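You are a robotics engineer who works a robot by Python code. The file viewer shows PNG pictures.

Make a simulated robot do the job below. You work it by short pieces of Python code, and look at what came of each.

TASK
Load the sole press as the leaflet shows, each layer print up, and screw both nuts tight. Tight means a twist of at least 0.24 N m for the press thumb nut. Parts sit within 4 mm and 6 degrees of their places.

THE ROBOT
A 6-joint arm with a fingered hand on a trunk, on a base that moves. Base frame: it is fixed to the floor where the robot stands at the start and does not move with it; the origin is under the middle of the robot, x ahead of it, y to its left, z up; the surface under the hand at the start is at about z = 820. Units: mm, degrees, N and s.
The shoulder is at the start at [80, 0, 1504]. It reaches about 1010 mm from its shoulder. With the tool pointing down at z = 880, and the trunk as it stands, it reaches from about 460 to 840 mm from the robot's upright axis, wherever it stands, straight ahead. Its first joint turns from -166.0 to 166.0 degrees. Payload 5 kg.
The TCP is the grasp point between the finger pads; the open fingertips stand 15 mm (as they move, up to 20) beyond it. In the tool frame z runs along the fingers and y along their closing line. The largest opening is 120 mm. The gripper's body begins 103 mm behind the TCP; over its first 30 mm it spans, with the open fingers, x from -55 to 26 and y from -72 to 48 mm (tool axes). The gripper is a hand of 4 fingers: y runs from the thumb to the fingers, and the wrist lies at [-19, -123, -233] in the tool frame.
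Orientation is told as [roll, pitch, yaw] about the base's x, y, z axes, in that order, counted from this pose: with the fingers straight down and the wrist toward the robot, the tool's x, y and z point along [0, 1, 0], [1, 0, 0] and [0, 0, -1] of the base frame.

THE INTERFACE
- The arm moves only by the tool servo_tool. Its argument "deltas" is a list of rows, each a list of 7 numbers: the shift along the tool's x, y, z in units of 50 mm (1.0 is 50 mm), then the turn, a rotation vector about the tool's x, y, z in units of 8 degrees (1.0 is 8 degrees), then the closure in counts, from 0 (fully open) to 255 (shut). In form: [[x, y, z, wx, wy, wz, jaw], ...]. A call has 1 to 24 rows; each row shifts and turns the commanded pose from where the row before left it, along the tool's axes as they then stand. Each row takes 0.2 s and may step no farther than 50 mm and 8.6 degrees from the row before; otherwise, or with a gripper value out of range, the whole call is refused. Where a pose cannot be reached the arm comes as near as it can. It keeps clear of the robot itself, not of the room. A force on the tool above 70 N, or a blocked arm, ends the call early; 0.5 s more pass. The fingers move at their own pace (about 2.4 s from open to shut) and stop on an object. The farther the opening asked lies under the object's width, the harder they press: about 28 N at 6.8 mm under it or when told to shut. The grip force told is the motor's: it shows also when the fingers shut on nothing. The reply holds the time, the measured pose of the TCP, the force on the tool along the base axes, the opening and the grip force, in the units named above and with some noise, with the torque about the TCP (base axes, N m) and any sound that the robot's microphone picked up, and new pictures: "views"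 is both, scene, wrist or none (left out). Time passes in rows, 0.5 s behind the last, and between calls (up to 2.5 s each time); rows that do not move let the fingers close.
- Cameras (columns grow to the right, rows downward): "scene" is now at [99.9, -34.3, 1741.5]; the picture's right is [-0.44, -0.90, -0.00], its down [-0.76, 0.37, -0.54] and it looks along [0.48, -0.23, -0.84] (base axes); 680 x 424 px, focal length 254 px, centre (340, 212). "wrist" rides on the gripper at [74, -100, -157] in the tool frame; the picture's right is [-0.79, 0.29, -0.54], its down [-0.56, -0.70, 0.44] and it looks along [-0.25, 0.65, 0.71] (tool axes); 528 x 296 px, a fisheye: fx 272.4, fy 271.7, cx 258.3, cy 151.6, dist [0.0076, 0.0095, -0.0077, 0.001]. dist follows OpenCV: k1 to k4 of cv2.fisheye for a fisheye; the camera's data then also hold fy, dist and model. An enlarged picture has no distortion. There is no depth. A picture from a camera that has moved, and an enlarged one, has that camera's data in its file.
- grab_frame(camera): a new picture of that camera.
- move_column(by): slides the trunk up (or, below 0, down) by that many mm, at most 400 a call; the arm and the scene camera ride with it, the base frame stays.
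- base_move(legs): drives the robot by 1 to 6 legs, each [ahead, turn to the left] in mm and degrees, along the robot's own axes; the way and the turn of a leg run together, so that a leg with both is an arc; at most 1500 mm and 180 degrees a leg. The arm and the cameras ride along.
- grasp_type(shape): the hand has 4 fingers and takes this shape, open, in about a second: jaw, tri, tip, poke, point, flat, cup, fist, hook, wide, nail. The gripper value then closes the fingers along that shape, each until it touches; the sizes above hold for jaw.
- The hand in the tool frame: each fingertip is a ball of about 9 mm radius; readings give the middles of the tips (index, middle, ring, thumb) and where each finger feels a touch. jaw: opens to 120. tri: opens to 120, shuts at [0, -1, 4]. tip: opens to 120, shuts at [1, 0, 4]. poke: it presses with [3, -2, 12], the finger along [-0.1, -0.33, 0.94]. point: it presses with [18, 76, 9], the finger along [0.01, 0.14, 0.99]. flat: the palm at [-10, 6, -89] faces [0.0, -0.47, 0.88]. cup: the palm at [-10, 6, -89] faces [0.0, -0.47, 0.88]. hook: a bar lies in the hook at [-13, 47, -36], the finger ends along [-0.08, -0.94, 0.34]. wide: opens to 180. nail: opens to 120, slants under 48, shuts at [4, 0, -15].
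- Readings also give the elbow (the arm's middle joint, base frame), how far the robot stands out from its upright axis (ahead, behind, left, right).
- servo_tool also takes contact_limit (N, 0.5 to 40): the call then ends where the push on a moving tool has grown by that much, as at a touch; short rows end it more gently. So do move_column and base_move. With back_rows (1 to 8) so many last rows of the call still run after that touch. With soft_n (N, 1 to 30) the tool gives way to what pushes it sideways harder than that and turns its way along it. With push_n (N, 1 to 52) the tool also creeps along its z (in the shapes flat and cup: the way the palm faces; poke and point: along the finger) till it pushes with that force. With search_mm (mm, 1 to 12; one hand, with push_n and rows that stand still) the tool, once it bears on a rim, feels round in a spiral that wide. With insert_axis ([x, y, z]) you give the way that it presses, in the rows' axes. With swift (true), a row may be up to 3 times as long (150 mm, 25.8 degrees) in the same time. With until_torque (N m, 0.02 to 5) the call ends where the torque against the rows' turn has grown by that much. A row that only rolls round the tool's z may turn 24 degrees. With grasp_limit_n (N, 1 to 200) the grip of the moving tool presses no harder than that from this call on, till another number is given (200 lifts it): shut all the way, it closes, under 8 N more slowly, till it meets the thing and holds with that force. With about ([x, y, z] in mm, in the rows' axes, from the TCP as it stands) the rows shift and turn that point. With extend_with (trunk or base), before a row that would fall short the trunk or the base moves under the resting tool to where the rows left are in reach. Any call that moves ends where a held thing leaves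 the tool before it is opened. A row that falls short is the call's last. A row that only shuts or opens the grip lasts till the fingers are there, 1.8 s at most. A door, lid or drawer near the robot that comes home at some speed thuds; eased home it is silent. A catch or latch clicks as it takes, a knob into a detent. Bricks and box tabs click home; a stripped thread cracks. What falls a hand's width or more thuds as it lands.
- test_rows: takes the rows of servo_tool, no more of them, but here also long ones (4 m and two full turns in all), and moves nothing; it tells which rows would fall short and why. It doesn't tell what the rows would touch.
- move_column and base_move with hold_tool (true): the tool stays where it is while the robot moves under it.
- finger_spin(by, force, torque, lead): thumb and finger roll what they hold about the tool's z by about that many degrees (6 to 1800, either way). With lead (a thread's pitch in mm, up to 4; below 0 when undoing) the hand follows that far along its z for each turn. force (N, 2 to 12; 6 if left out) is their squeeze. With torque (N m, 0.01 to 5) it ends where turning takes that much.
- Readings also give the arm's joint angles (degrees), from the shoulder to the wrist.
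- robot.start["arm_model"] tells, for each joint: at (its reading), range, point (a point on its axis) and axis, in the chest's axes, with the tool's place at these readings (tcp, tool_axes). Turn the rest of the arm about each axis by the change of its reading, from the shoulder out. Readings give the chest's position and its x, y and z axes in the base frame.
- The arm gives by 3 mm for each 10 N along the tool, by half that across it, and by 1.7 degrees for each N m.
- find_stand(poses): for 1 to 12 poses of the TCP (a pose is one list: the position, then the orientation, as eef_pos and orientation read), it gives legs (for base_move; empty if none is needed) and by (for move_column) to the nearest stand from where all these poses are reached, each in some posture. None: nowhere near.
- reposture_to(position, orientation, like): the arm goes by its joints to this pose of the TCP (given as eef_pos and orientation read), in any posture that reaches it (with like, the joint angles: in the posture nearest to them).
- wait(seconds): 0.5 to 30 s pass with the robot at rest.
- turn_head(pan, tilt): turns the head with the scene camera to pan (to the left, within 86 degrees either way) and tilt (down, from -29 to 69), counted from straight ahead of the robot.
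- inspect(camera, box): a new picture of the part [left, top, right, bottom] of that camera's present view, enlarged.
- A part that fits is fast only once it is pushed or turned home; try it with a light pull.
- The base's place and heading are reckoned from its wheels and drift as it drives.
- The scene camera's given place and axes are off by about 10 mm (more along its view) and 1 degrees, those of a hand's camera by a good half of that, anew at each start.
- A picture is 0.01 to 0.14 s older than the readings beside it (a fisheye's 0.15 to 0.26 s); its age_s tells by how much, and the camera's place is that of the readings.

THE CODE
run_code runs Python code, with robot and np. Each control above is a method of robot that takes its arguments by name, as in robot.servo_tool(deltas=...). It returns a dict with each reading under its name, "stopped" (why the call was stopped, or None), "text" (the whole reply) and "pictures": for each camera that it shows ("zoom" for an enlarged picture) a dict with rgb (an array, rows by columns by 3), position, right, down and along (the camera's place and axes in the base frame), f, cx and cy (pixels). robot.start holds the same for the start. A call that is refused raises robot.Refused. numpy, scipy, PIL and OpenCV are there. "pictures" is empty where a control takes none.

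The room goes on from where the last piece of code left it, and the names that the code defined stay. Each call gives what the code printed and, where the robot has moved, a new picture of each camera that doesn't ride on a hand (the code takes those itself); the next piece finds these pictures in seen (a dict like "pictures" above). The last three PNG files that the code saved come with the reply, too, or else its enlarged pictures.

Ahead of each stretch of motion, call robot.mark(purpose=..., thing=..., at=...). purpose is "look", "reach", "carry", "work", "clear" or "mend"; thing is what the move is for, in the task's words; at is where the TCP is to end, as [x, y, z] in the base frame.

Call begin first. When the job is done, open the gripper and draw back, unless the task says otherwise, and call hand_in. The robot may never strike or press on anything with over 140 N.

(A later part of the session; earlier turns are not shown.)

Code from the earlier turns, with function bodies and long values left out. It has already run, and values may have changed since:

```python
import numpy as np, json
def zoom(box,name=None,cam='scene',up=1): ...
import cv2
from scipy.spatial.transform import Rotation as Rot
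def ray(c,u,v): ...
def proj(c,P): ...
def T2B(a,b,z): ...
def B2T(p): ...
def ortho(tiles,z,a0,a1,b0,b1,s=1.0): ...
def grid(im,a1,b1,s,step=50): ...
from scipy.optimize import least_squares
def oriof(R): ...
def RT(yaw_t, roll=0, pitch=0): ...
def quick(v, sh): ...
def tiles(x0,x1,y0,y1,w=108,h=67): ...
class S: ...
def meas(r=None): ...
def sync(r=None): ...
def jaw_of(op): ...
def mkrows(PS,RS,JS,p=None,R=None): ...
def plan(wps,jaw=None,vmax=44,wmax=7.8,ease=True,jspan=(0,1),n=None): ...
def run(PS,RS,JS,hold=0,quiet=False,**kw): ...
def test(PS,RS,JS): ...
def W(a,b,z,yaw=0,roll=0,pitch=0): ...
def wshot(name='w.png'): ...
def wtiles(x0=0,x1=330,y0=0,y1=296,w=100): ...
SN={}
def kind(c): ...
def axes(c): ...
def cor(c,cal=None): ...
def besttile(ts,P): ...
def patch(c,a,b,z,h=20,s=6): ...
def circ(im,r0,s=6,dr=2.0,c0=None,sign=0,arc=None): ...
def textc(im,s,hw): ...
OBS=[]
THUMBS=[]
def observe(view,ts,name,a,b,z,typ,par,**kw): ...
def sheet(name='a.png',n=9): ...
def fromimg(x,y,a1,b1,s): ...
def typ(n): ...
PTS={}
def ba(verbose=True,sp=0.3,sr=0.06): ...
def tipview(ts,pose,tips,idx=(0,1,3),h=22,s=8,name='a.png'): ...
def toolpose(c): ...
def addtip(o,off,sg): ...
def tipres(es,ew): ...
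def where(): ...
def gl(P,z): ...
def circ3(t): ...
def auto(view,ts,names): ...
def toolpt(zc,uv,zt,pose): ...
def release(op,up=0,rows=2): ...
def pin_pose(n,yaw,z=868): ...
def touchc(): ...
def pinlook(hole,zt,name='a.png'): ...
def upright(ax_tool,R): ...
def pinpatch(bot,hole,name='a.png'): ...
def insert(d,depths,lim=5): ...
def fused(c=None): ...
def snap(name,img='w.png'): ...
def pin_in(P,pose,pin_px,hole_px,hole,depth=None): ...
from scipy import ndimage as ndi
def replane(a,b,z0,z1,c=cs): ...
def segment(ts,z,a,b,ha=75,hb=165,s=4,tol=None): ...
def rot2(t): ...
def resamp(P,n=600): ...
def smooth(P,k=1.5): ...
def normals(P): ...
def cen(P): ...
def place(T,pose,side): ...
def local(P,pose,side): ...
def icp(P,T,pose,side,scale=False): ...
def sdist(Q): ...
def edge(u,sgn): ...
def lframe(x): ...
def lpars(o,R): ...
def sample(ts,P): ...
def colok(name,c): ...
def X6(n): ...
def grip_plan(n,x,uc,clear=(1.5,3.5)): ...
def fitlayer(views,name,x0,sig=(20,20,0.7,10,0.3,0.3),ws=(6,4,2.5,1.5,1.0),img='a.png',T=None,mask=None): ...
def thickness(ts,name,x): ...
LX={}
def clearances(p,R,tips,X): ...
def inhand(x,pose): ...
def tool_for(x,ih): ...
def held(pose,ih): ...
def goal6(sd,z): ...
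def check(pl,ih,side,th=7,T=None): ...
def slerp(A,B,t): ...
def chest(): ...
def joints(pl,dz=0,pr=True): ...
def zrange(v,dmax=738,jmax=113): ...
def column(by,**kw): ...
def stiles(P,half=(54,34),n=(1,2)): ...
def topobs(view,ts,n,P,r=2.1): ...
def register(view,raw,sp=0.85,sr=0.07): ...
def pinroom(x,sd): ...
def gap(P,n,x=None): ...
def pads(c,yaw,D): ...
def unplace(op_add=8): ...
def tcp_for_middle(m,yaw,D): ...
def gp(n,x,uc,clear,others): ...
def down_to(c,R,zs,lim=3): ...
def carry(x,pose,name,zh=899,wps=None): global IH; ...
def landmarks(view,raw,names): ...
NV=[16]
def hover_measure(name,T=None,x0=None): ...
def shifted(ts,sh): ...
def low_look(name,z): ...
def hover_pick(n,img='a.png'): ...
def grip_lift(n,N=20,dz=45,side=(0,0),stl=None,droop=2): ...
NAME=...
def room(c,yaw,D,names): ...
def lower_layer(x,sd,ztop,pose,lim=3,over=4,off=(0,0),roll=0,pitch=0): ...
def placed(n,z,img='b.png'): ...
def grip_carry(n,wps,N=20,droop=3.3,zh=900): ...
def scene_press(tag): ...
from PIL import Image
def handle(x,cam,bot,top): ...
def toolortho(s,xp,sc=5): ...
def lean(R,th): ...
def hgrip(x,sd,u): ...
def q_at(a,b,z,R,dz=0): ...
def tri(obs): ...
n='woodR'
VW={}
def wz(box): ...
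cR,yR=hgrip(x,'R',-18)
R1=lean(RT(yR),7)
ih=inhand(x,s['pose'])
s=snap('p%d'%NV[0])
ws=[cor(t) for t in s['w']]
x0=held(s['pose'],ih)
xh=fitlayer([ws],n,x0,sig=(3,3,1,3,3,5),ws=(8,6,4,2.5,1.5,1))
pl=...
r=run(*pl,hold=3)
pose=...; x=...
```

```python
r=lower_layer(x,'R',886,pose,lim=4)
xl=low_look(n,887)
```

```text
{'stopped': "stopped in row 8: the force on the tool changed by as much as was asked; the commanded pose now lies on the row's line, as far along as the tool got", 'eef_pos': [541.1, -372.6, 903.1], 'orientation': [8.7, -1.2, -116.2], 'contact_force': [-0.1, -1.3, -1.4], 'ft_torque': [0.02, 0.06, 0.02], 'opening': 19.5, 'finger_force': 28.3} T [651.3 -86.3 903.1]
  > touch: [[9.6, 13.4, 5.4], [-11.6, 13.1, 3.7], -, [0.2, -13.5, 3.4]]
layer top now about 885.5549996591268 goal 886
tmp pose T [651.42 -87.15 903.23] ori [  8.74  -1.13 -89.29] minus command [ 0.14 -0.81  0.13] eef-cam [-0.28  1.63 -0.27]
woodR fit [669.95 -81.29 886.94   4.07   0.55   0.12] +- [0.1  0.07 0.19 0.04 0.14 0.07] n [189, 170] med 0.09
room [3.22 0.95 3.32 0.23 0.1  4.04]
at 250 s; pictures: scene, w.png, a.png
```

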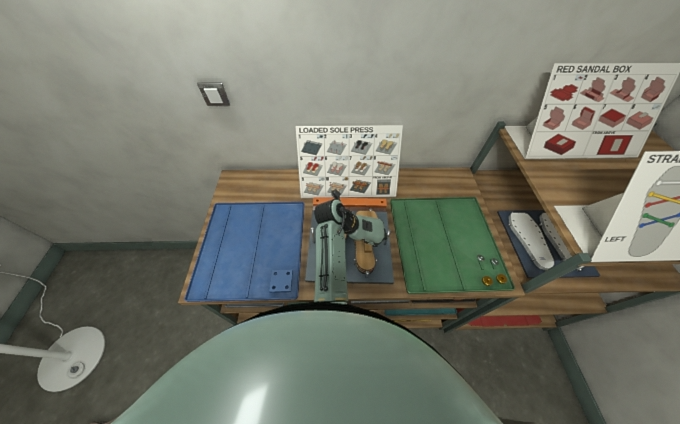

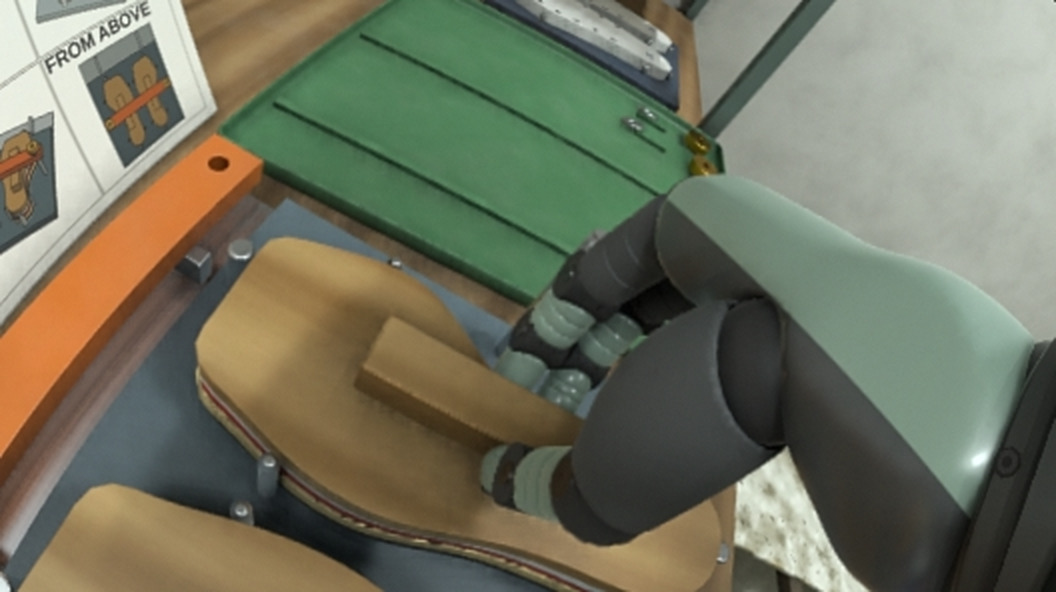

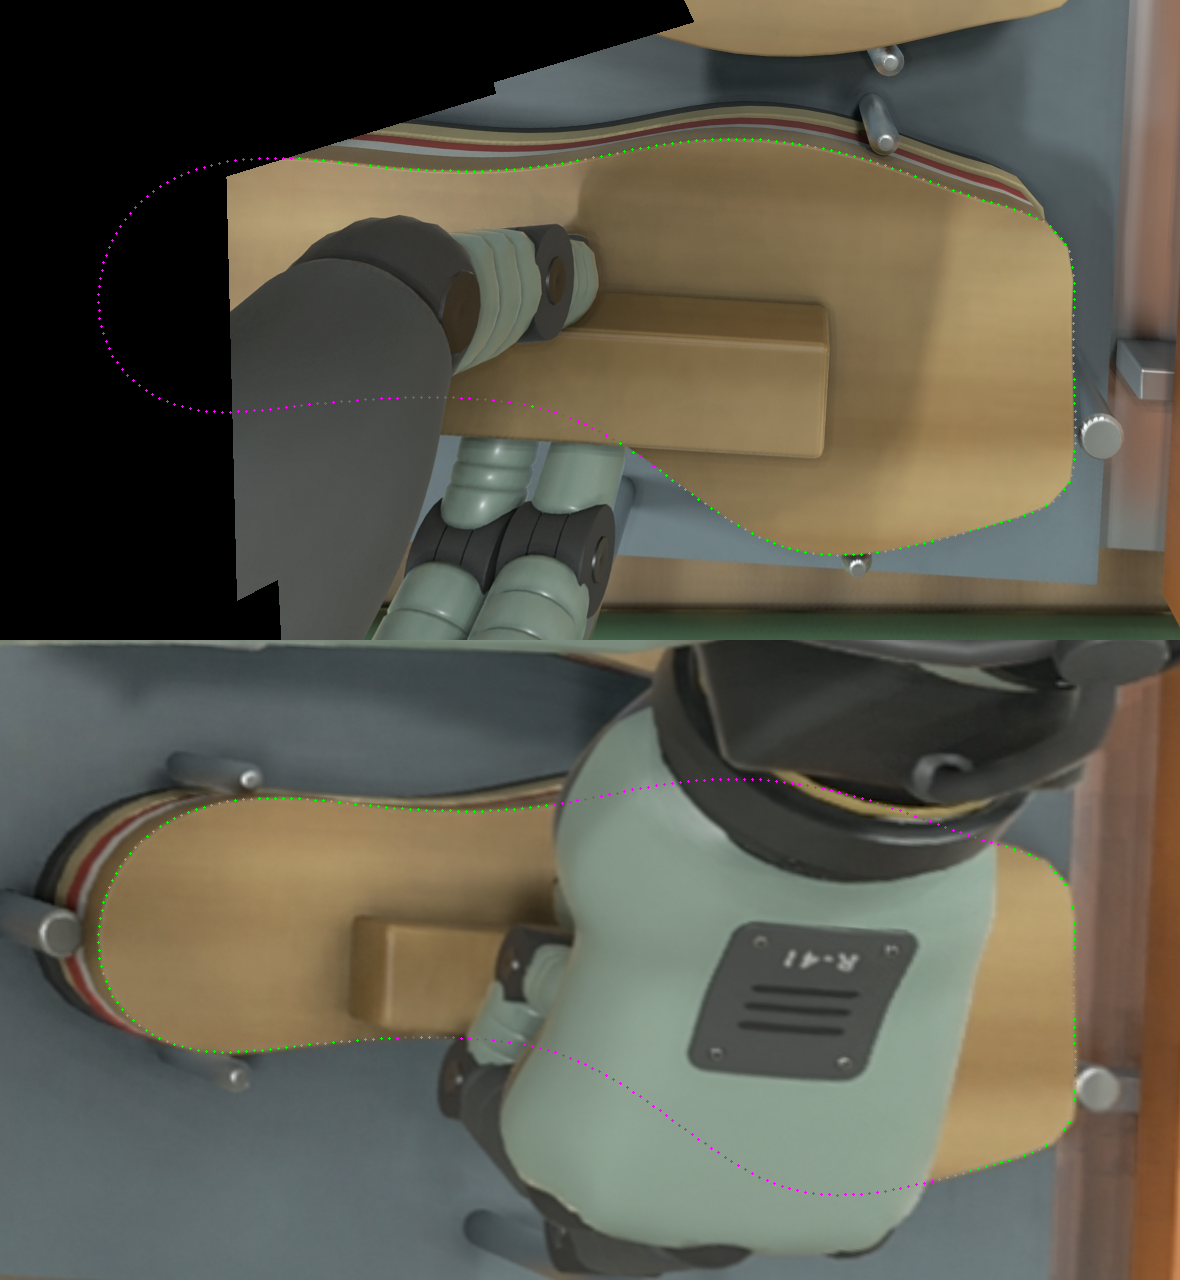

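```python
z1=cor(zoom([290,120,410,215],'a.png',up=2))
z2=wz([0,0,150,150]); Image.fromarray(z2['rgb']).resize((1056,1056),Image.LANCZOS).save('w.png')
sb=[cor(t) for t in stiles([T2B(843,100,860),T2B(843,-140,860)],half=(30,19))]
Image.fromarray(np.vstack([grid(ortho(sb,860.5,800,900,-200,160,3.5),900,160,3.5,20),grid(ortho([z2],860.5,800,900,-200,160,3.5),900,160,3.5,20)])).save('b.png')
```

```text
at 250 s; pictures: a.png, w.png, b.png
```

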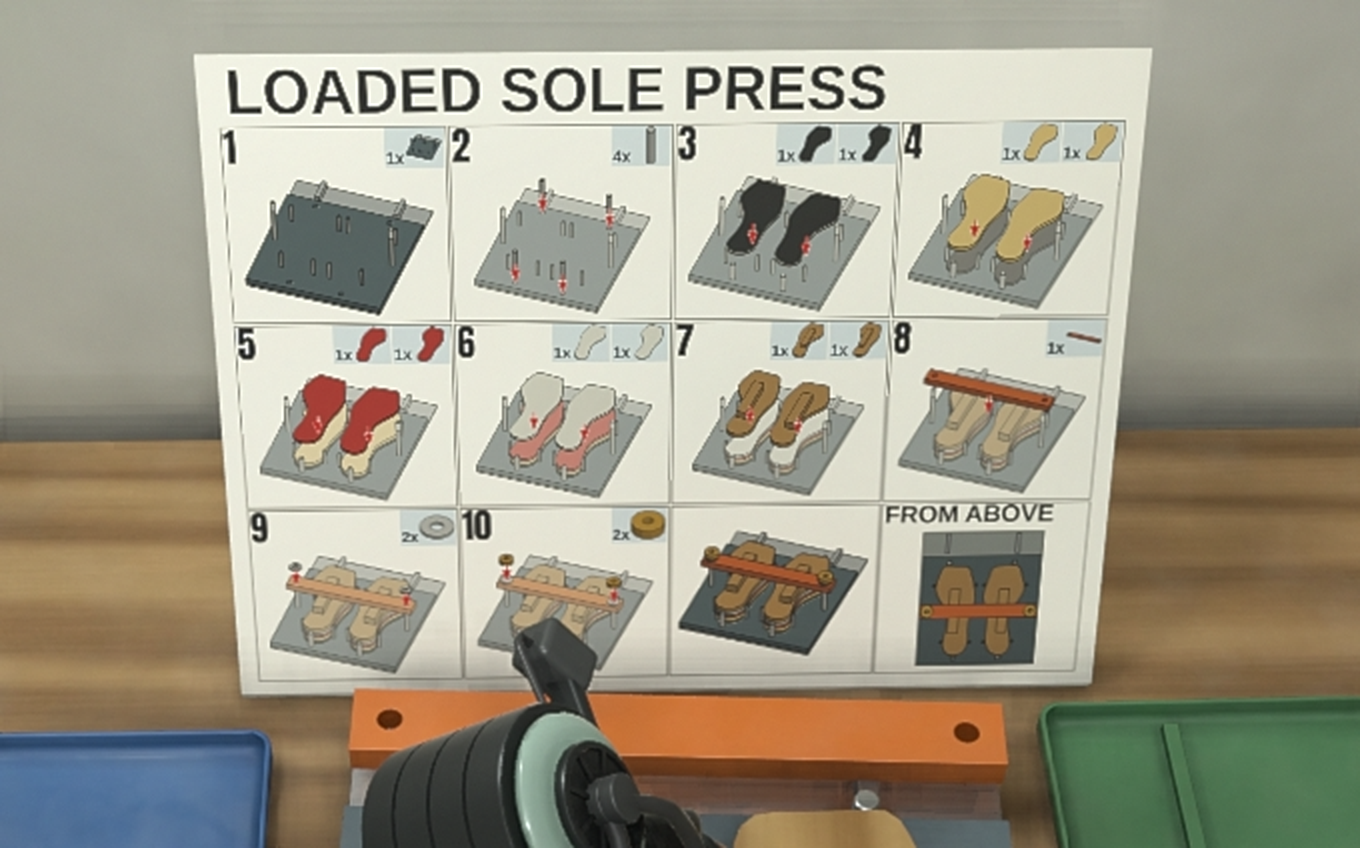

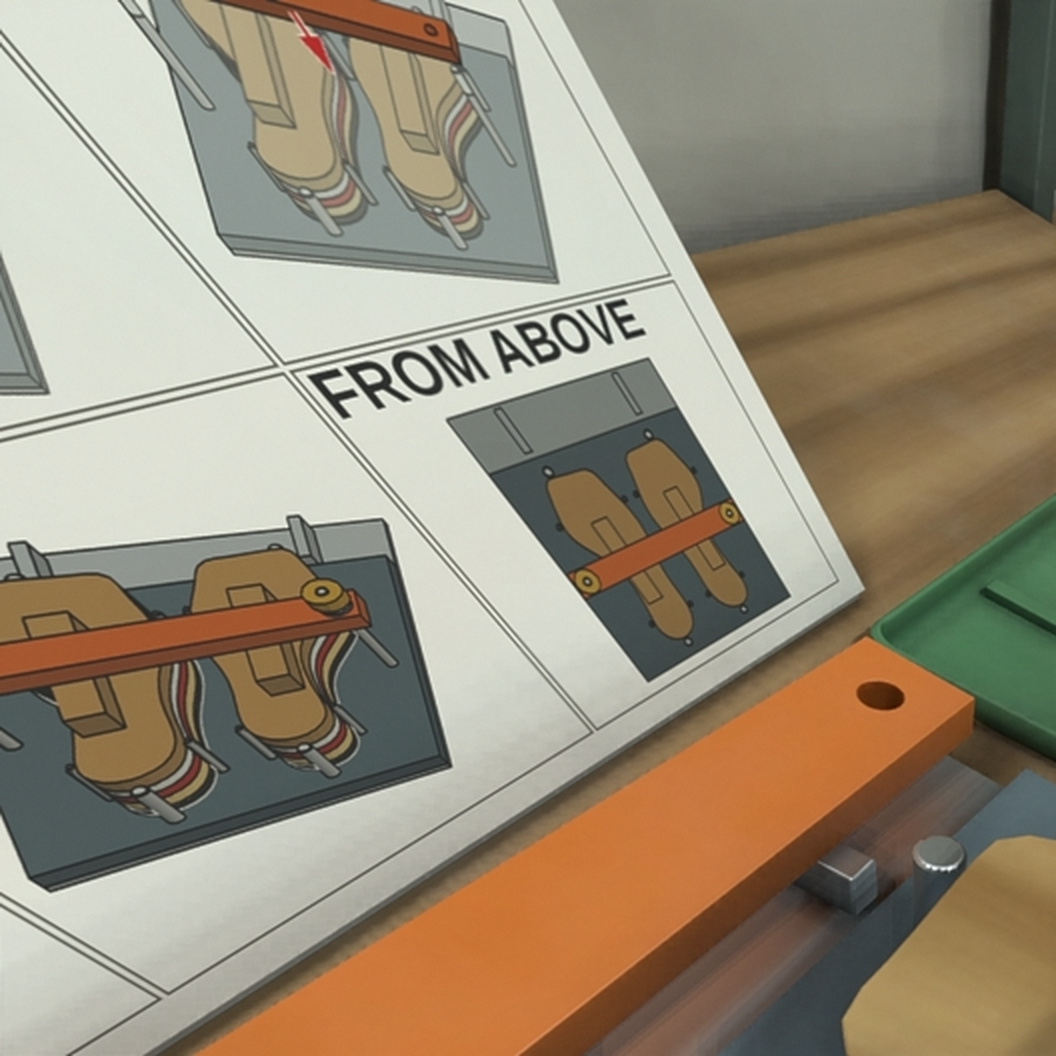

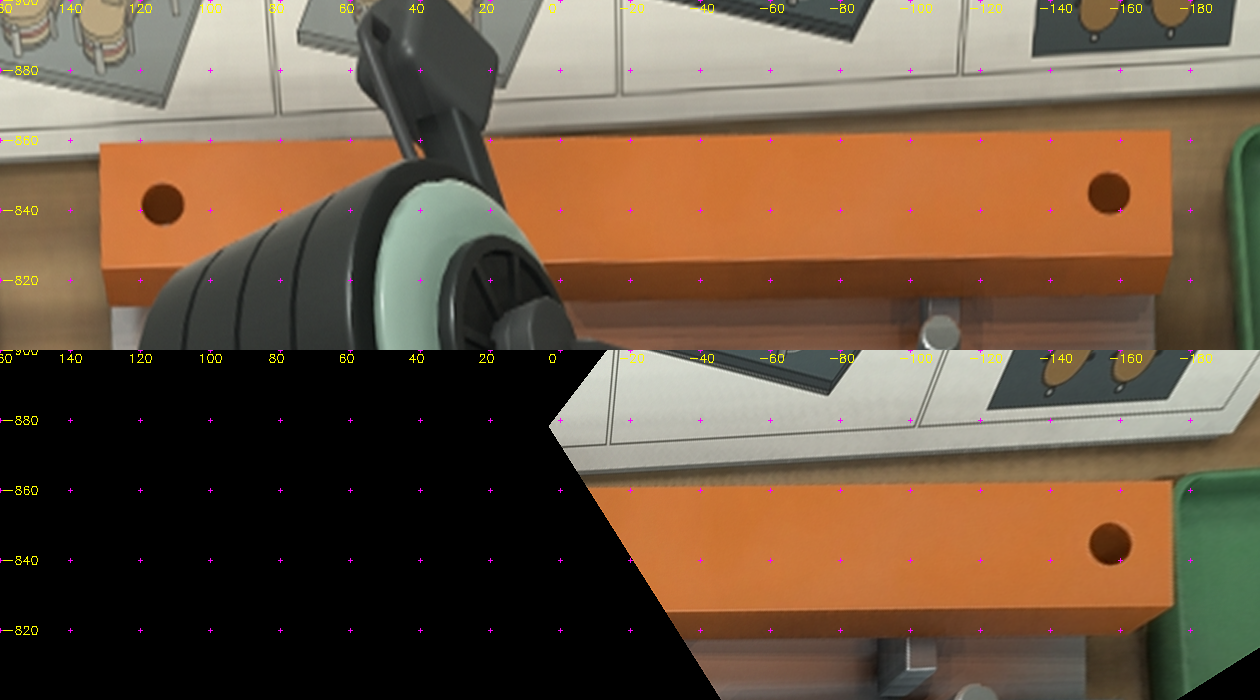

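```python
pts=[((1091,683),(864,589)),((1089,499),(671,277)),((882,503),(283,367)),((873,671),(594,732)),((1078,671),(838,580)),((1085,420),(557,282))]
LP=[]
for a_,b_ in pts[:5]:
    q=tri([(z1,np.array(a_)/2),(z2,np.array(b_)/2)]); print(q); LP.append(q[0])
LP=np.array(LP); co=np.linalg.lstsq(np.c_[np.ones(5),LP[:,1],LP[:,2]-820],LP[:,0],rcond=None)[0]; print(co)
for z_ in(820,860,880,900,920,960): print(z_,co@[1,-33,z_-820])
print('bar corner top',tri([(z1,(1007/2,765/2)),(z2,(974/2,698/2))]),'bottom',tri([(z1,(1003/2,783/2)),(z2,(972/2,733/2))]))
```

```text
(array([ 905.72, -227.68,  823.99]), array([0., 0.]))
(array([ 951.58, -215.34,  906.53]), array([0.5, 0.5]))
(array([ 945.47, -116.08,  906.48]), array([0., 0.]))
(array([ 903.48, -118.79,  829.81]), array([0.6, 0.6]))
(array([ 910.16, -220.89,  827.96]), array([0.2, 0.2]))
[890.85  -0.06   0.55]
820 892.8767287315459
860 914.8626602678806
880 925.8556260360481
900 936.8485918042155
920 947.8415575723828
960 969.8274891087177
bar corner top (array([ 826.66, -174.67,  860.59]), array([0., 0.])) bottom (array([ 827.12, -175.22,  845.09]), array([0.3, 0.3]))
at 250 s; pictures: none, as the robot has not moved
```

```python
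P=B2T(S.p); R0_=S.R.copy()
robot.mark(purpose='carry',thing=NAME['woodR'],at=list(T2B(P[0]+1.4,P[1]-0.8,P[2])))
r=run([T2B(P[0]+1.4,P[1]-0.8,P[2]-0.4)],[R0_],[255])
P=B2T(S.p)
robot.mark(purpose='clear',thing=NAME['woodR'],at=list(T2B(P[0],P[1],932)))
r=run([S.p],[R0_],[jaw_of(32)])
bc=(PTS['barL']+PTS['barR'])/2; d=PTS['barL']-PTS['barR']; byaw=np.degrees(np.arctan2(-d[0],d[1])); print(bc,byaw)
R1=RT(byaw)
pl=plan([(T2B(P[0],P[1]+0.5,916),R0_),(T2B(P[0]+3,P[1]+3,934),slerp(R0_,R1,0.03)),(T2B(745,-55,950),slerp(R0_,R1,0.55)),(T2B(bc[0]-8,bc[1]-2,915),slerp(R0_,R1,0.97)),(T2B(bc[0],bc[1],886),R1)],jaw=jaw_of(44),jspan=(0.3,0.8))
t=test(*pl); print(len(pl[0]),t); _=joints(pl)
if 'every row' in t:
    robot.mark(purpose='reach',thing='bar',at=list(T2B(bc[0],bc[1],886)))
    r=run(*pl,hold=2)
    NV[0]+=1; v='p%d'%NV[0]; s=snap(v)
    print(landmarks(v,s['w'],['barL','barR'])); sheet('b.png')
    ws=[cor(t) for t in s['w']]
    Image.fromarray(grid(ortho(ws,860.5,780,900,-200,160,3.5),900,160,3.5,20)).save('a.png')
```

```text
{'stopped': None, 'eef_pos': [541.5, -374.8, 904.0], 'orientation': [8.7, -1.1, -116.2], 'contact_force': [-0.7, 0.8, -0.4], 'ft_torque': [-0.02, 0.03, 0.01], 'opening': 19.7, 'finger_force': 27.5} T [652.6 -88.1 904. ]
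  > touch: [[10.5, 13.0, 5.4], [-11.3, 12.8, 5.7], -, [0.2, -13.1, 2.6]]
  off command by [-0.48 -0.85  1.3 ]
{'stopped': None, 'eef_pos': [541.4, -374.8, 904.0], 'orientation': [8.9, -1.1, -116.2], 'contact_force': [0.4, 0.6, 0.6], 'ft_torque': [-0.01, 0.01, 0.01], 'opening': 32.4, 'finger_force': 0.1} T [652.5 -88.2 904. ]
  off command by [-0.58 -0.85  1.3 ]
[843.54 -21.67 860.59] 0.5544946185399776
14 every row is in reach
fingertips at the last pose, as now bent (base frame): [[769.0, -404.0, 882.0], [759.0, -424.0, 884.0], [720.0, -428.0, 954.0], [718.0, -391.0, 884.0]]
j6 [-98 -95 -92 -88 -85 -81 -78 -75 -72 -70 -67 -63 -59 -56] elbow min 65.0 err 0.0
{'stopped': None, 'eef_pos': [741.4, -404.9, 889.3], 'orientation': [-0.4, 0.0, -26.5], 'contact_force': [0.0, -0.3, 0.0], 'ft_torque': [-0.02, 0.0, 0.02], 'opening': 44.3, 'finger_force': 0.2} T [844.4 -24.2 889.3]
  off command by [-0.36 -2.63  3.3 ]
p42 pose T [844.64 -23.64 889.31] ori [-0.4   0.03  0.43] minus command [ 1.09 -1.97  3.31] eef-cam [-0.45 -1.08 -0.01]
{'barL': array([0.4 , 0.06])}
at 255 s; pictures: scene, w.png, b.png, a.png
```

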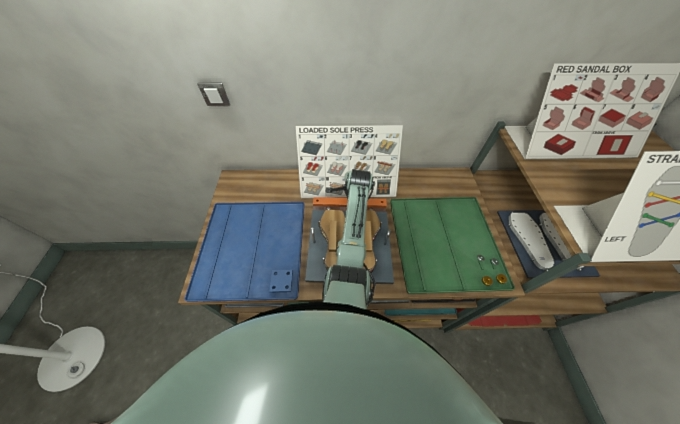

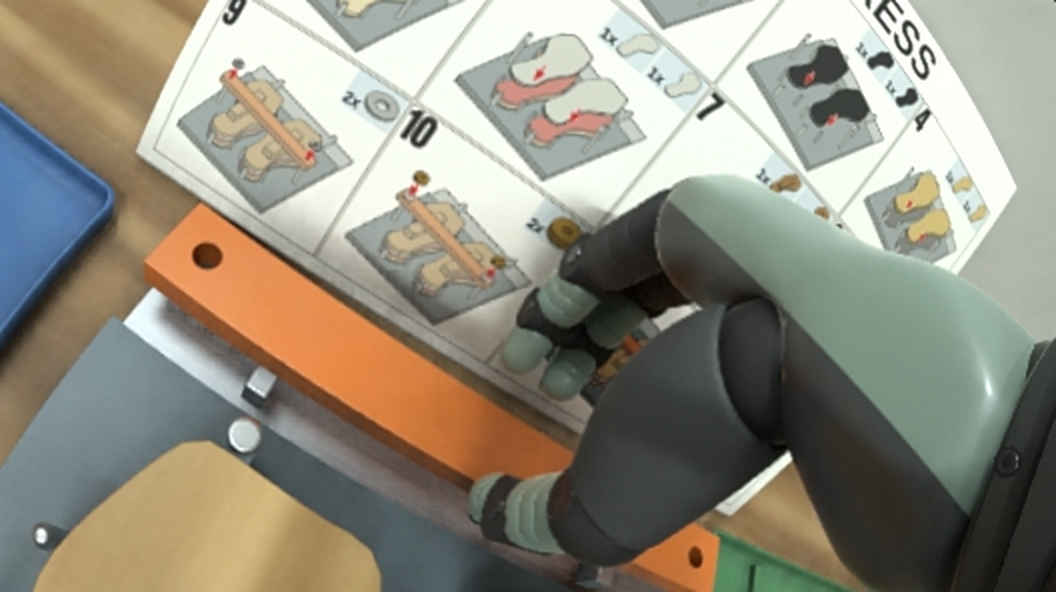

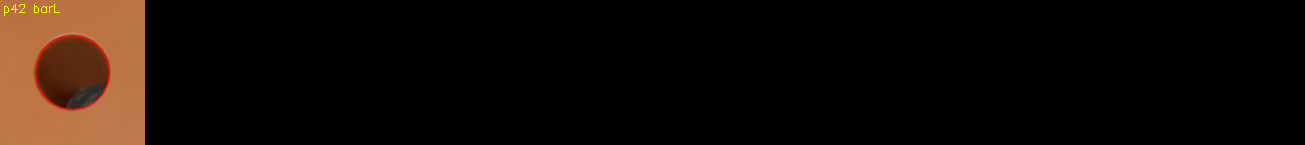

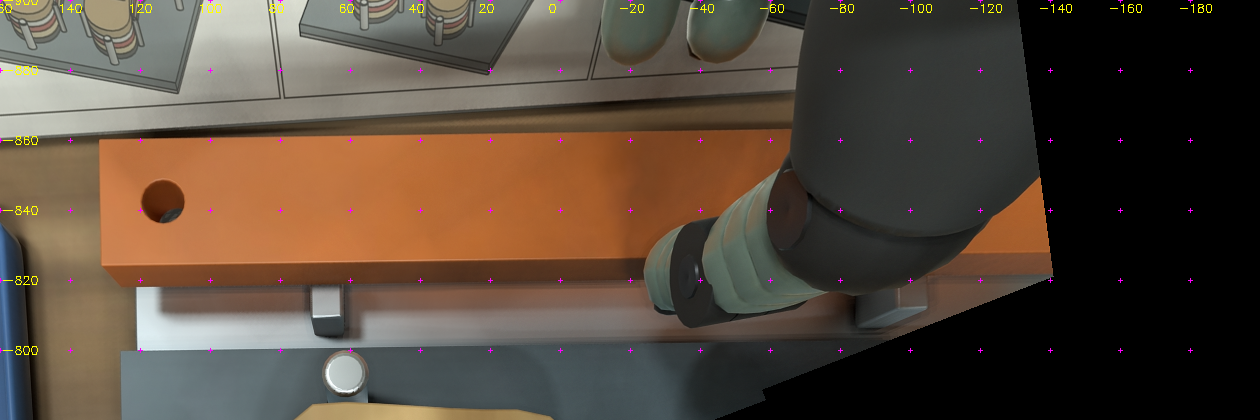

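```python
S.p=s['pose'][0].copy()
robot.mark(purpose='reach',thing='bar',at=list(T2B(843.9,-21.7,857)))
r=down_to((843.9,-21.7),RT(byaw,0.3,0),(882,874,867,862,859,857),lim=3)
if not r['stopped']:
    r=run([S.p+[0,0,0.2]],[S.R],[255],grasp_limit_n=200); print(r['fingertips'])
def holeviews(PL,PR):
    """close views of both bar holes from both cameras"""
    c=robot.grab_frame(camera='wrist')['pictures']['wrist']; p,R,sh=fused(c); out=[]
    for P in(PL,PR):
        u,v=fishproj(c,T2B(*P)-sh); b=np.clip([u-25,v-25,u+25,v+25],0,[528,296,528,296]).astype(int).tolist()
        t=dict(zoom(b,cam='wrist')); t['position']=np.array(t['position'])+sh; out.append(t)
    return out,stiles([T2B(*PL),T2B(*PR)],half=(30,19)),(p,R)
def fishproj(c,P):
    c=cor(c); d=np.array(P)-c['position']; X=np.array([[[d@c['right'],d@c['down'],d@c['along']]]])
    K=np.array([[272.4,0,258.3],[0,271.7,151.6],[0,0,1]])
    return cv2.fisheye.projectPoints(X,np.zeros(3),np.zeros(3),K,np.array([0.0076,0.0095,-0.0077,0.001]))[0].ravel()
wv,sv,pose=holeviews(PTS['barL'],PTS['barR'])
THUMBS.clear()
for nm,ts in(('hw',wv),('hs',sv)):
    for k,h in enumerate(('barL','barR')): print(nm,h,observe(nm,[cor(ts[k])],h,*PTS[h],'c',6.25,dr=3))
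sheet('b.png'); print(B2T(pose[0]))
```

```text
{'stopped': None, 'eef_pos': [741.3, -401.8, 856.1], 'orientation': [0.2, -0.1, -26.5], 'contact_force': [0.8, 0.5, -0.2], 'ft_torque': [0.01, -0.02, 0.01], 'opening': 44.3, 'finger_force': 0.0} T [842.9 -21.5 856.1]
z 856.5412080627552
{'stopped': None, 'eef_pos': [741.2, -401.6, 855.8], 'orientation': [0.2, -0.1, -26.5], 'contact_force': [0.3, -0.6, 1.1], 'ft_torque': [0.01, 0.04, -0.01], 'opening': 30.2, 'finger_force': 28.0} T [842.7 -21.3 855.8]
  > touch: [[10.8, 18.4, 5.4], [-12.2, 18.2, 4.5], -, [-0.1, -17.6, 3.8]]
  off command by [-0.87  0.86 -1.4 ]
[[11.0, 23.3, 4.8], [-12.2, 23.6, 4.1], [-33.3, -8.0, -71.3], [0.5, -24.8, 3.2]]
hw barL (np.float64(841.5708434124813), np.float64(112.52697272268057), np.float64(6.087443873363296))
hw barR (np.float64(844.8044545348123), np.float64(-157.92087582511988), np.float64(6.038008040614148))
hs barL (np.float64(841.828571420531), np.float64(113.61231075489897), np.float64(6.002675610621135))
hs barR (np.float64(844.658929884067), np.float64(-156.66343143413363), np.float64(5.994278324201262))
[842.94 -21.06 856.23]
at 258 s; pictures: scene, b.png
```

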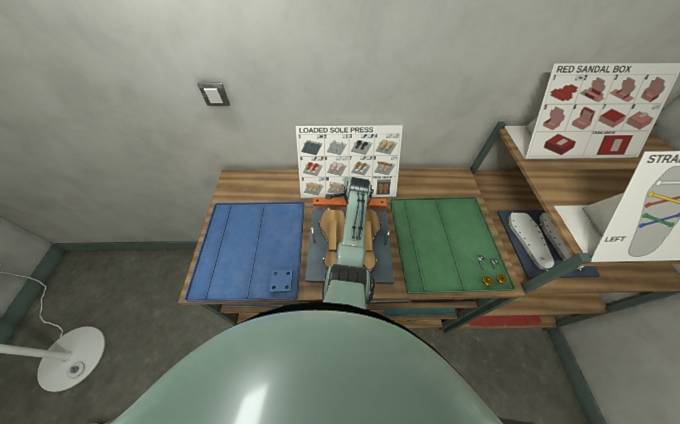

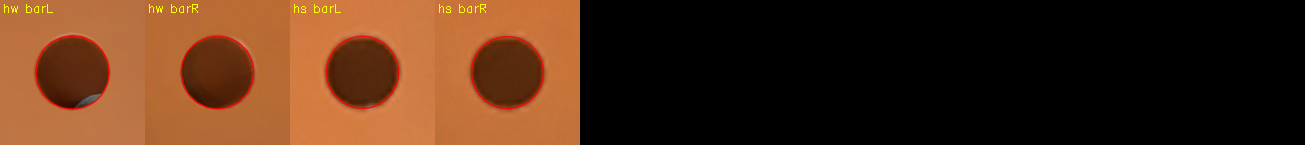

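```python
S.p=S.p+0.7*(pose[0]-S.p); P=B2T(S.p)
HB={h:pose[1].T@(T2B(*v)-pose[0]) for h,v in (('L',[841.7,113.1,860.6]),('R',[844.7,-157.2,860.6]))}; print(HB)
sL=np.array([656.9,111.3,941.5]); sR=np.array([660.3,-159.4,941.5]); sc_=(sL+sR)/2; d=sL-sR; syaw=np.degrees(np.arctan2(-d[0],d[1]))
R1=Rot.from_euler('z',syaw-0.636,degrees=True).as_matrix()@S.R
robot.mark(purpose='carry',thing='bar',at=list(T2B(sc_[0],sc_[1],917)))
pl=plan([(T2B(P[0],P[1],P[2]+14),S.R),(T2B(P[0]-8,P[1],905),S.R),(T2B(780,-23,950),R1),(T2B(sc_[0]+30,sc_[1],960),R1)],vmax=34)
t=test(*pl); print(len(pl[0]),t)
r=run(*pl,hold=4); print(r.get('mean force'))
p,R,_=fused(); PL,PR=[B2T(p+R@HB[k]) for k in 'LR']; print(PL,PR)
c=robot.grab_frame(camera='wrist')['pictures']['wrist']; Image.fromarray(c['rgb']).resize((1056,592),Image.LANCZOS).save('w.png')
wv,sv,pose=holeviews(PL-[12,0,8],PR-[12,0,8])
Image.fromarray(np.hstack([t['rgb'] for t in wv])).save('a.png'); Image.fromarray(np.hstack([t['rgb'] for t in sv])).save('b.png')
```

```text
{'L': array([134.17,  -0.31,  -4.05]), 'R': array([-136.14,    0.81,   -4.69])}
8 every row is in reach
fingertips at the last pose, as now bent (base frame): [[629.0, -334.0, 954.0], [619.0, -354.0, 954.0], [581.0, -359.0, 1029.0], [581.0, -322.0, 955.0]]
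{'stopped': None, 'eef_pos': [602.9, -334.7, 956.3], 'orientation': [0.1, 0.0, -26.2], 'contact_force': [0.4, -0.1, -5.5], 'ft_torque': [0.01, -0.01, 0.03], 'opening': 28.1, 'finger_force': 28.3} T [689.1 -24.5 956.3]
  > touch: [[10.9, 18.1, 5.1], [-11.7, 17.1, 5.1], -, [0.0, -17.7, 2.9]]
  off command by [ 0.27 -0.65 -3.7 ]
[0.24, -0.03, -4.52]
[688.   110.18 960.59] [ 692.93 -160.09  961.08]
at 261 s; pictures: scene, w.png, a.png, b.png
```

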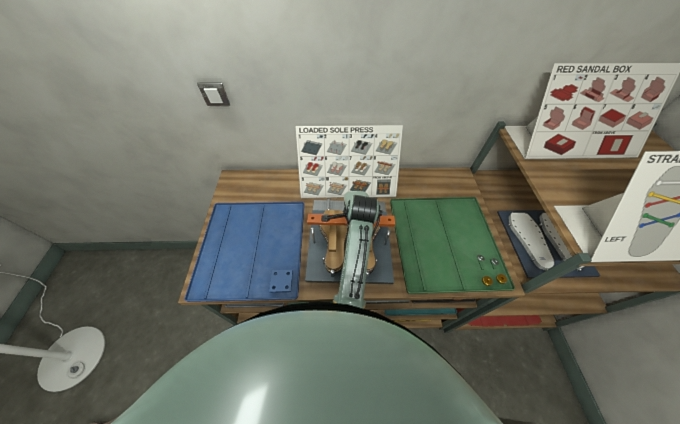

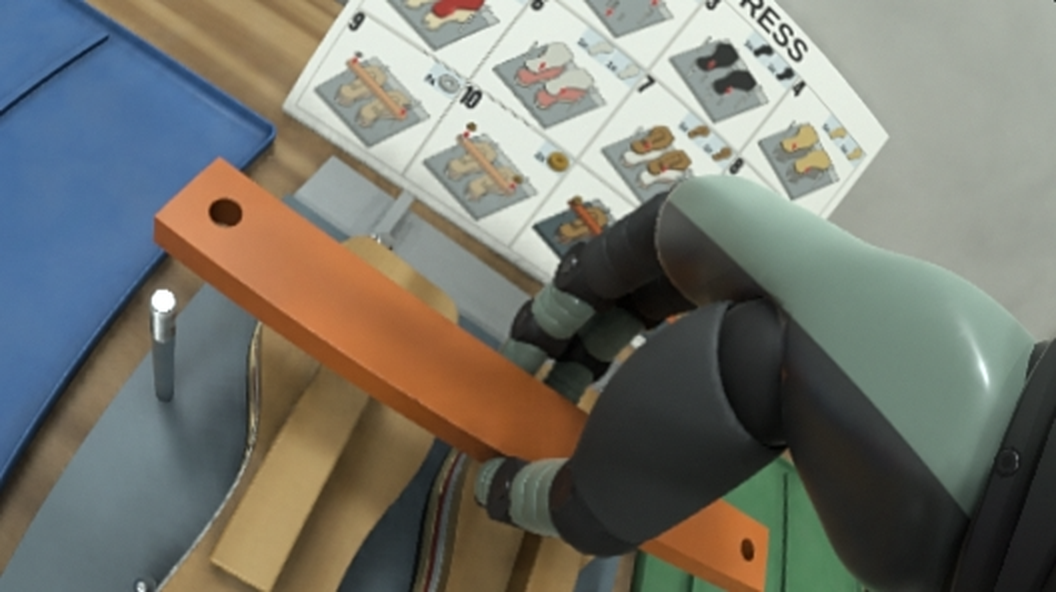

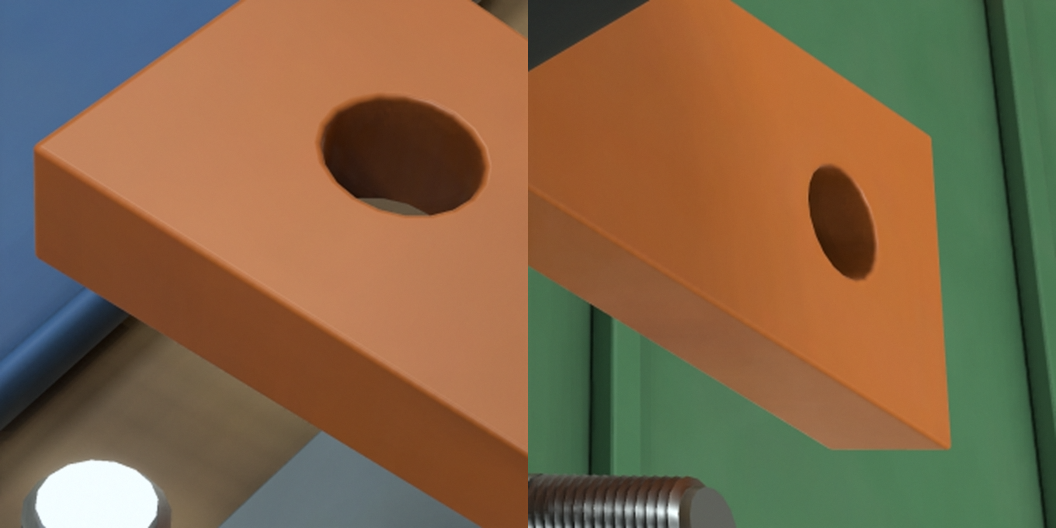

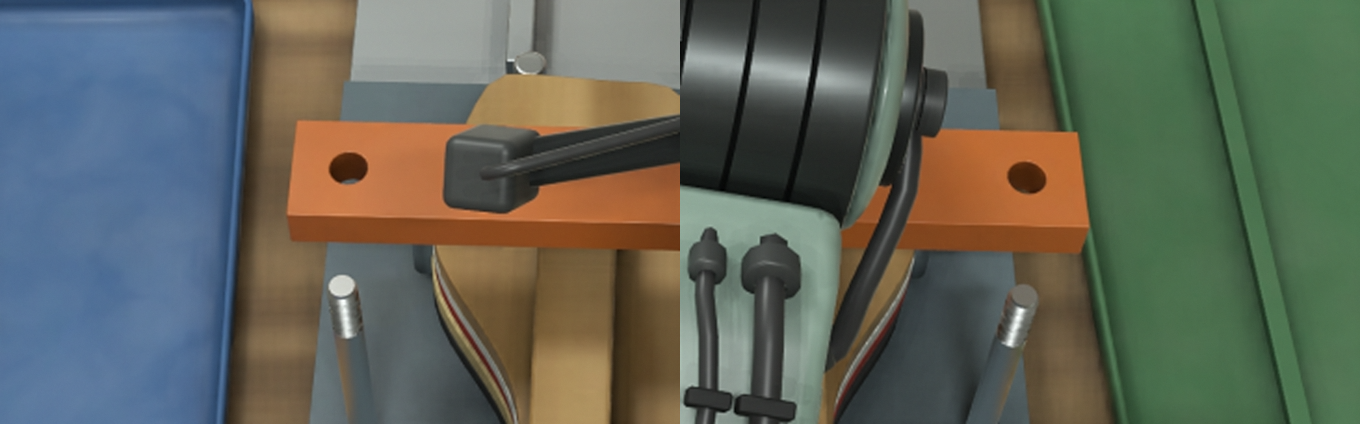

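```python
c=robot.grab_frame(camera='wrist')['pictures']['wrist']; p,R,sh=fused(c)
def wz2(box,sh):
    t=dict(zoom(box,cam='wrist')); t['position']=np.array(t['position'])+sh; return t
W4={'hL':wz2([88,82,138,132],sh),'hR':wz2([350,248,398,296],sh),'sL':wz2([57,126,107,176],sh),'sR':wz2([340,290,390,296],sh)}
S4={'hL':sv[0],'sL':sv[0],'hR':sv[1],'sR':sv[1]}
def circ_tri(name,P,r0,Wt,St,sign=0,dr=2.0,it=3):
    P=np.array(P,float)
    for k in range(it):
        obs=[];rs=[]
        for tag,t in(('w',Wt),('s',St)):
            t=cor(t); a,b,rr=observe('t'+tag,[t],name,*P,'c',r0,dr=dr if k==0 else 1.0,sign=sign); OBS.pop()
            if k<it-1: THUMBS.pop()
            obs.append((t,proj(t,T2B(a,b,P[2])))); rs.append(rr)
        P,res=tri(obs)
    print(name,P,'res',res,'r',np.round(rs,2)); return P
THUMBS.clear()
Q4={}
Q4['hL']=circ_tri('hL',PL,6,W4['hL'],S4['hL']); Q4['hR']=circ_tri('hR',PR,6,W4['hR'],S4['hR'])
Q4['sL']=circ_tri('sL',sL,4.1,W4['sL'],S4['sL'],dr=1.5); Q4['sR']=circ_tri('sR',sR,4.1,W4['sR'],S4['sR'],dr=1.5)
sheet('b.png')
print(np.linalg.norm(Q4['hL']-Q4['hR']),np.linalg.norm(Q4['sL']-Q4['sR']))
Image.fromarray(np.hstack([W4['sL']['rgb'],W4['sR']['rgb']])).save('a.png')
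```

```text
hL [691.82 111.5  954.93] res [0.4 0.4] r [6.31 6.1 ]
hR [ 691.81 -159.51  960.6 ] res [0. 0.] r [5.95 6.03]
sL [656.62 110.94 941.03] res [0.7 0.7] r [4.01 4.  ]
sR [ 659.36 -159.37  942.88] res [0. 0.] r [4.7 4. ]
271.066374282898 270.3282378962413
at 261 s; pictures: b.png, a.png
```

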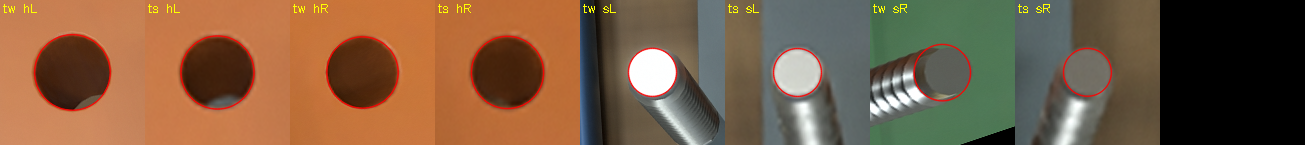

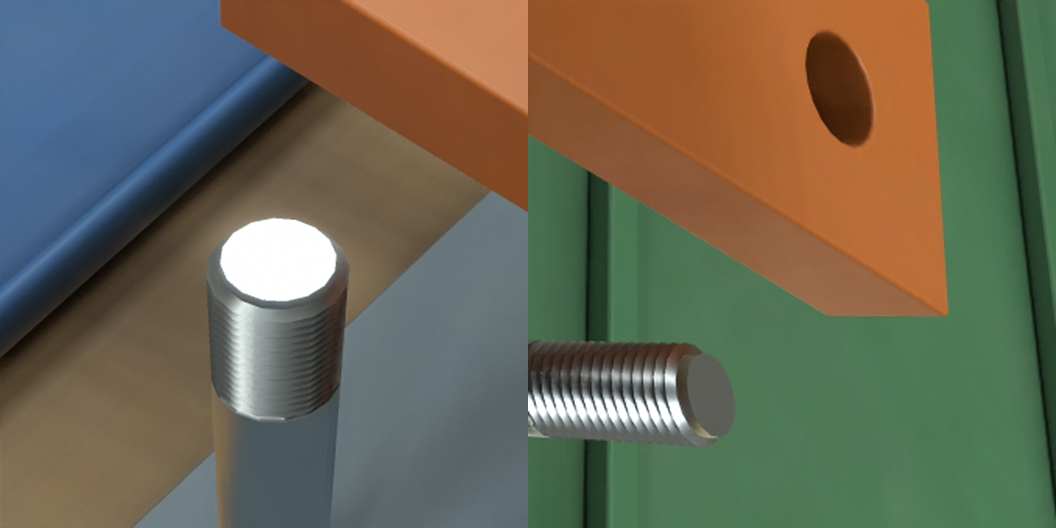

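```python
def bartemplate(Lh=153.0,Wh=17.8,Hs=135.15,r=6.03):
    P=[];N=[];K=[]
    for v in np.arange(-Lh+3,Lh-2,3.):
        P+=[(Wh,v),(-Wh,v)]; N+=[(1,0),(-1,0)]; K+=[0,1]
    for u in np.arange(-Wh+3,Wh-2,1.5):
        P+=[(u,Lh),(u,-Lh)]; N+=[(0,1),(0,-1)]; K+=[2,3]
    for sg,k in((1,4),(-1,5)):
        for t in np.radians(np.arange(0,360,10)): P.append((r*np.cos(t),sg*Hs+r*np.sin(t))); N.append((-np.cos(t),-np.sin(t))); K.append(k)
    return np.array(P),np.array(N,float),np.array(K)
def baredges(ts,x,w,dims):
    T,N,K=bartemplate(*dims); o,R=lframe(x); C=np.array(ts[0]['position']); P=np.c_[T,np.zeros(len(T))]@R.T+o; Nw=np.c_[N,np.zeros(len(T))]@R.T
    d=np.arange(-w-1.5,w+1.51,0.1); pr,ok=sample(ts,P[:,None]+d[None,:,None]*Nw[:,None])
    g=ndi.gaussian_filter1d(255*(pr/255)**0.6,2.5,axis=1,order=1); m=np.linalg.norm(g,axis=2); m[:,:15]=0; m[:,-15:]=0
    k=m.argmax(1); dk=d[k]; ins=pr[np.arange(len(T)),np.maximum(k-14,0)]
    ok&=(ins[:,0]>1.9*ins[:,2])&(ins[:,0]>1.35*ins[:,1])&(ins[:,0]>110)&(abs(dk)<w-0.05)&(m.max(1)>0.4)
    return C,(P+dk[:,None]*Nw-C)[ok],ok,dk,K
def barres(y,ob,dims):
    T,N,K=bartemplate(*dims[:4]) if len(dims)==4 else None
    o,R=lframe(y); C,D,ok=ob[:3]; c=R.T@(C-o); dd=D@R; t=-c[2]/dd[:,2]
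    return (((c+dd*t[:,None])[:,:2]-T[ok])*N[ok]).sum(1)
DIM=[153.0,17.8,135.15,6.03]
x0=np.r_[bc[:2],860.5,byaw,0,0]
for nm,ts in(('wrist p42',[cor(t) for t in SN['p42']['w']]),('scene',sb),('wrist z2',[z2])):
    ob=baredges(ts,x0,2.5,DIM); print(nm,{int(k):(int((ob[2]&(ob[4]==k)).sum()),round(float(np.median(ob[3][ob[2]&(ob[4]==k)])),2)) for k in range(6) if (ob[2]&(ob[4]==k)).any()})
WT=[cor(t) for t in [wz2([70,70,150,150],sh),wz2([120,100,220,200],sh),wz2([190,150,290,250],sh),wz2([315,235,400,296],sh)]]
ST=[cor(t) for t in sv]
def fitbar(views,x0,sig,ws=(5,3,2,1.2,0.8),free=None):
    x=np.array(x0,float)
    for w in ws:
        obs=[baredges(ts,x,w,DIM) for ts in views]
        def F(y):
            r=np.concatenate([barres(y,ob,DIM) for ob in obs])/max(0.2,w/5); return np.r_[np.sign(r)*np.sqrt(np.log1p(r**2))*0.5,(y-x0)/np.array(sig)]
        s_=least_squares(F,x,x_scale=[1,1,1,.3,.3,.5]); x=s_.x
    sd=np.sqrt(np.diag(np.linalg.inv(s_.jac.T@s_.jac))); print('bar',x,'+-',sd)
    for ob in obs:
        r=barres(x,ob,DIM); K=ob[4][ob[2]]; print('   ',{int(k):(int((K==k).sum()),round(float(np.median(r[K==k])),2)) for k in set(K)})
    o,R=lframe(x); print('   holes',B2T(o+R[:,1]*DIM[2]),B2T(o-R[:,1]*DIM[2])); return x
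xb0=np.r_[691.5,-24.2,959.5,0.2,-0.5,0]
xw=fitbar([WT],xb0,(5,5,5,3,3,2)); xb=fitbar([WT,ST],xb0,(5,5,5,3,3,2))
```

```text
wrist p42 {0: (65, 1.0), 1: (59, -0.4), 2: (21, 0.2), 4: (36, -0.1)}
scene {0: (91, 0.0), 1: (68, 0.4), 2: (21, 0.2), 3: (21, -0.1), 4: (36, 0.15), 5: (36, 0.1)}
wrist z2 {0: (51, -0.3), 1: (46, 0.4), 3: (20, 0.3), 5: (36, 0.2)}
bar [690.09 -25.63 960.08   1.     0.15   0.03] +- [0.11 0.19 0.17 0.07 0.11 0.19]
    {0: (66, 0.0), 1: (75, -0.01), 2: (21, -0.0), 3: (21, 0.09), 4: (35, -0.08), 5: (36, 0.09)}
   holes [687.75 109.5  960.43] [ 692.44 -160.76  959.72]
bar [690.7  -24.45 959.27   0.52  -0.47   0.07] +- [0.08 0.08 0.11 0.04 0.06 0.19]
    {0: (66, 0.02), 1: (74, 0.35), 2: (21, 0.0), 3: (21, 0.0), 4: (36, 0.04), 5: (36, 0.1)}
    {0: (20, 0.02), 1: (59, -0.26), 2: (21, 0.53), 3: (21, -0.03), 4: (27, -0.0), 5: (36, 0.07)}
   holes [689.48 110.69 958.15] [ 691.92 -159.59  960.39]
at 261 s; pictures: 1433_zoom.png, 1434_zoom.png, 1435_zoom.png
```

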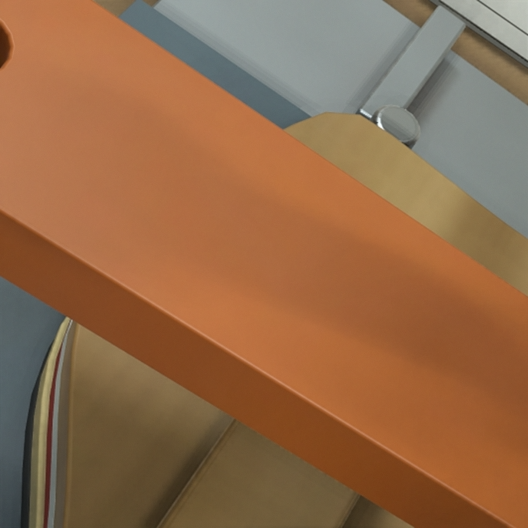

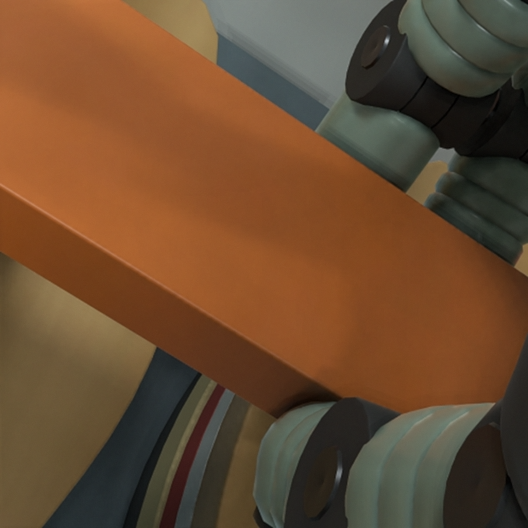

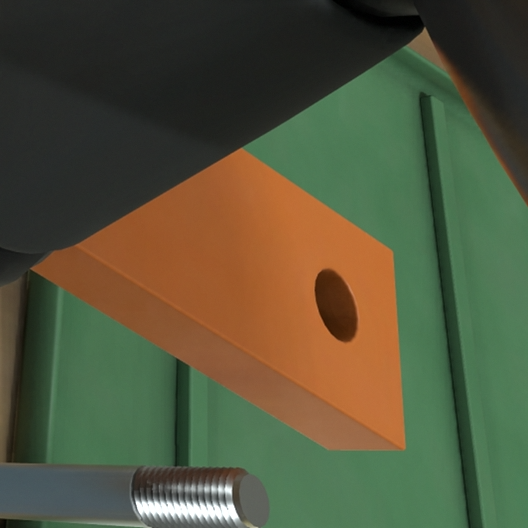

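```python
def flatc(t,seed,tol=9):
    im=cv2.GaussianBlur(t['rgb'],(0,0),0.8); m=np.zeros((im.shape[0]+2,im.shape[1]+2),np.uint8)
    cv2.floodFill(im.copy(),m,(int(seed[0]),int(seed[1])),0,(tol,)*3,(tol,)*3,cv2.FLOODFILL_FIXED_RANGE|cv2.FLOODFILL_MASK_ONLY|4)
    m=cv2.morphologyEx(m[1:-1,1:-1],cv2.MORPH_OPEN,np.ones((5,5),np.uint8)); n_,lab=cv2.connectedComponents(m); m=(lab==lab[int(seed[1]),int(seed[0])]).astype(np.uint8)
    e=cv2.fitEllipse(max(cv2.findContours(m,0,1)[0],key=len)); print('ellipse',np.round(e[0],1),np.round(e[1],1)); return np.array(e[0])
uvs={'wL':flatc(W4['sL'],(278,260),25),'wR':flatc(W4['sR'],(182,396),7)}
for k,P_ in(('L',sL),('R',sR)):
    t=cor(S4['s'+k]); a,b,rr=observe('t',[t],'s',*Q4['s'+k],'c',4.0,dr=1.0); OBS.pop(); uvs['s'+k]=proj(t,T2B(a,b,Q4['s'+k][2]))
THUMBS.clear()
obW=baredges(WT,xw,0.8,DIM); obS=baredges(ST,xb,1.2,DIM)
def studs(v): 
    u=np.array([-np.sin(np.radians(v[3])),np.cos(np.radians(v[3])),0]); return v[:3]+u*DIM[2],v[:3]-u*DIM[2]
def F(y):
    bar,dt,dr,st=y[:6],y[6:9],y[9:12],y[12:16]; Q=Rot.from_rotvec(np.radians(dr)).as_matrix()
    r=np.r_[barres(bar,(obW[0]+dt,obW[1]@Q.T,obW[2]),DIM),barres(bar,obS,DIM)]/0.2
    out=[np.sign(r)*np.sqrt(np.log1p(r**2))*0.35,dt/1.2,dr/0.12,[(st[2]-941.6)/0.8]]
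    for k,P_ in zip('LR',studs(st)):
        t=cor(W4['s'+k]); d=Q@ray(t,*uvs['w'+k]); out.append(np.cross(T2B(*P_)-t['position']-dt,d)/0.15)
        t=cor(S4['s'+k]); out.append(np.cross(T2B(*P_)-t['position'],ray(t,*uvs['s'+k]))/0.15)
    return np.concatenate(out)
s_=least_squares(F,np.r_[xw,np.zeros(6),sc_,syaw]); y=s_.x; Cv=np.linalg.inv(s_.jac.T@s_.jac)
print('bar',y[:6],'cam',B2T(y[6:9]),y[9:12],'studs',y[12:],studs(y[12:]),'res',(s_.fun[-12:]*0.15).round(2))
o,Rb=lframe(y[:6]); print('holes',B2T(o+Rb[:,1]*DIM[2]),B2T(o-Rb[:,1]*DIM[2]))
for i,j in((0,12),(1,13),(2,14),(3,15)): print(round(y[j]-y[i],2),'+-',np.sqrt(Cv[i,i]+Cv[j,j]-2*Cv[i,j]).round(2))
```

```text
ellipse [277.8 259.3] [ 79.9 113. ]
ellipse [182.3 394.8] [42.2 83.2]
bar [690.12 -24.48 960.64   0.79   0.19  -0.18] cam [0.05 0.96 0.75] [ 0.08 -0.09 -0.15] studs [657.49 -24.06 943.26   0.69] (array([655.86, 111.08, 943.26]), array([ 659.12, -159.2 ,  943.26])) res [ 0.03  0.01  0.02  0.04 -0.07  0.04 -0.03 -0.    0.01 -0.07  0.04 -0.05]
holes [688.26 110.66 961.09] [ 691.99 -159.61  960.19]
-32.63 +- 0.17
0.42 +- 0.15
-17.38 +- 0.27
-0.1 +- 0.09
at 261 s; pictures: none, as the robot has not moved
```

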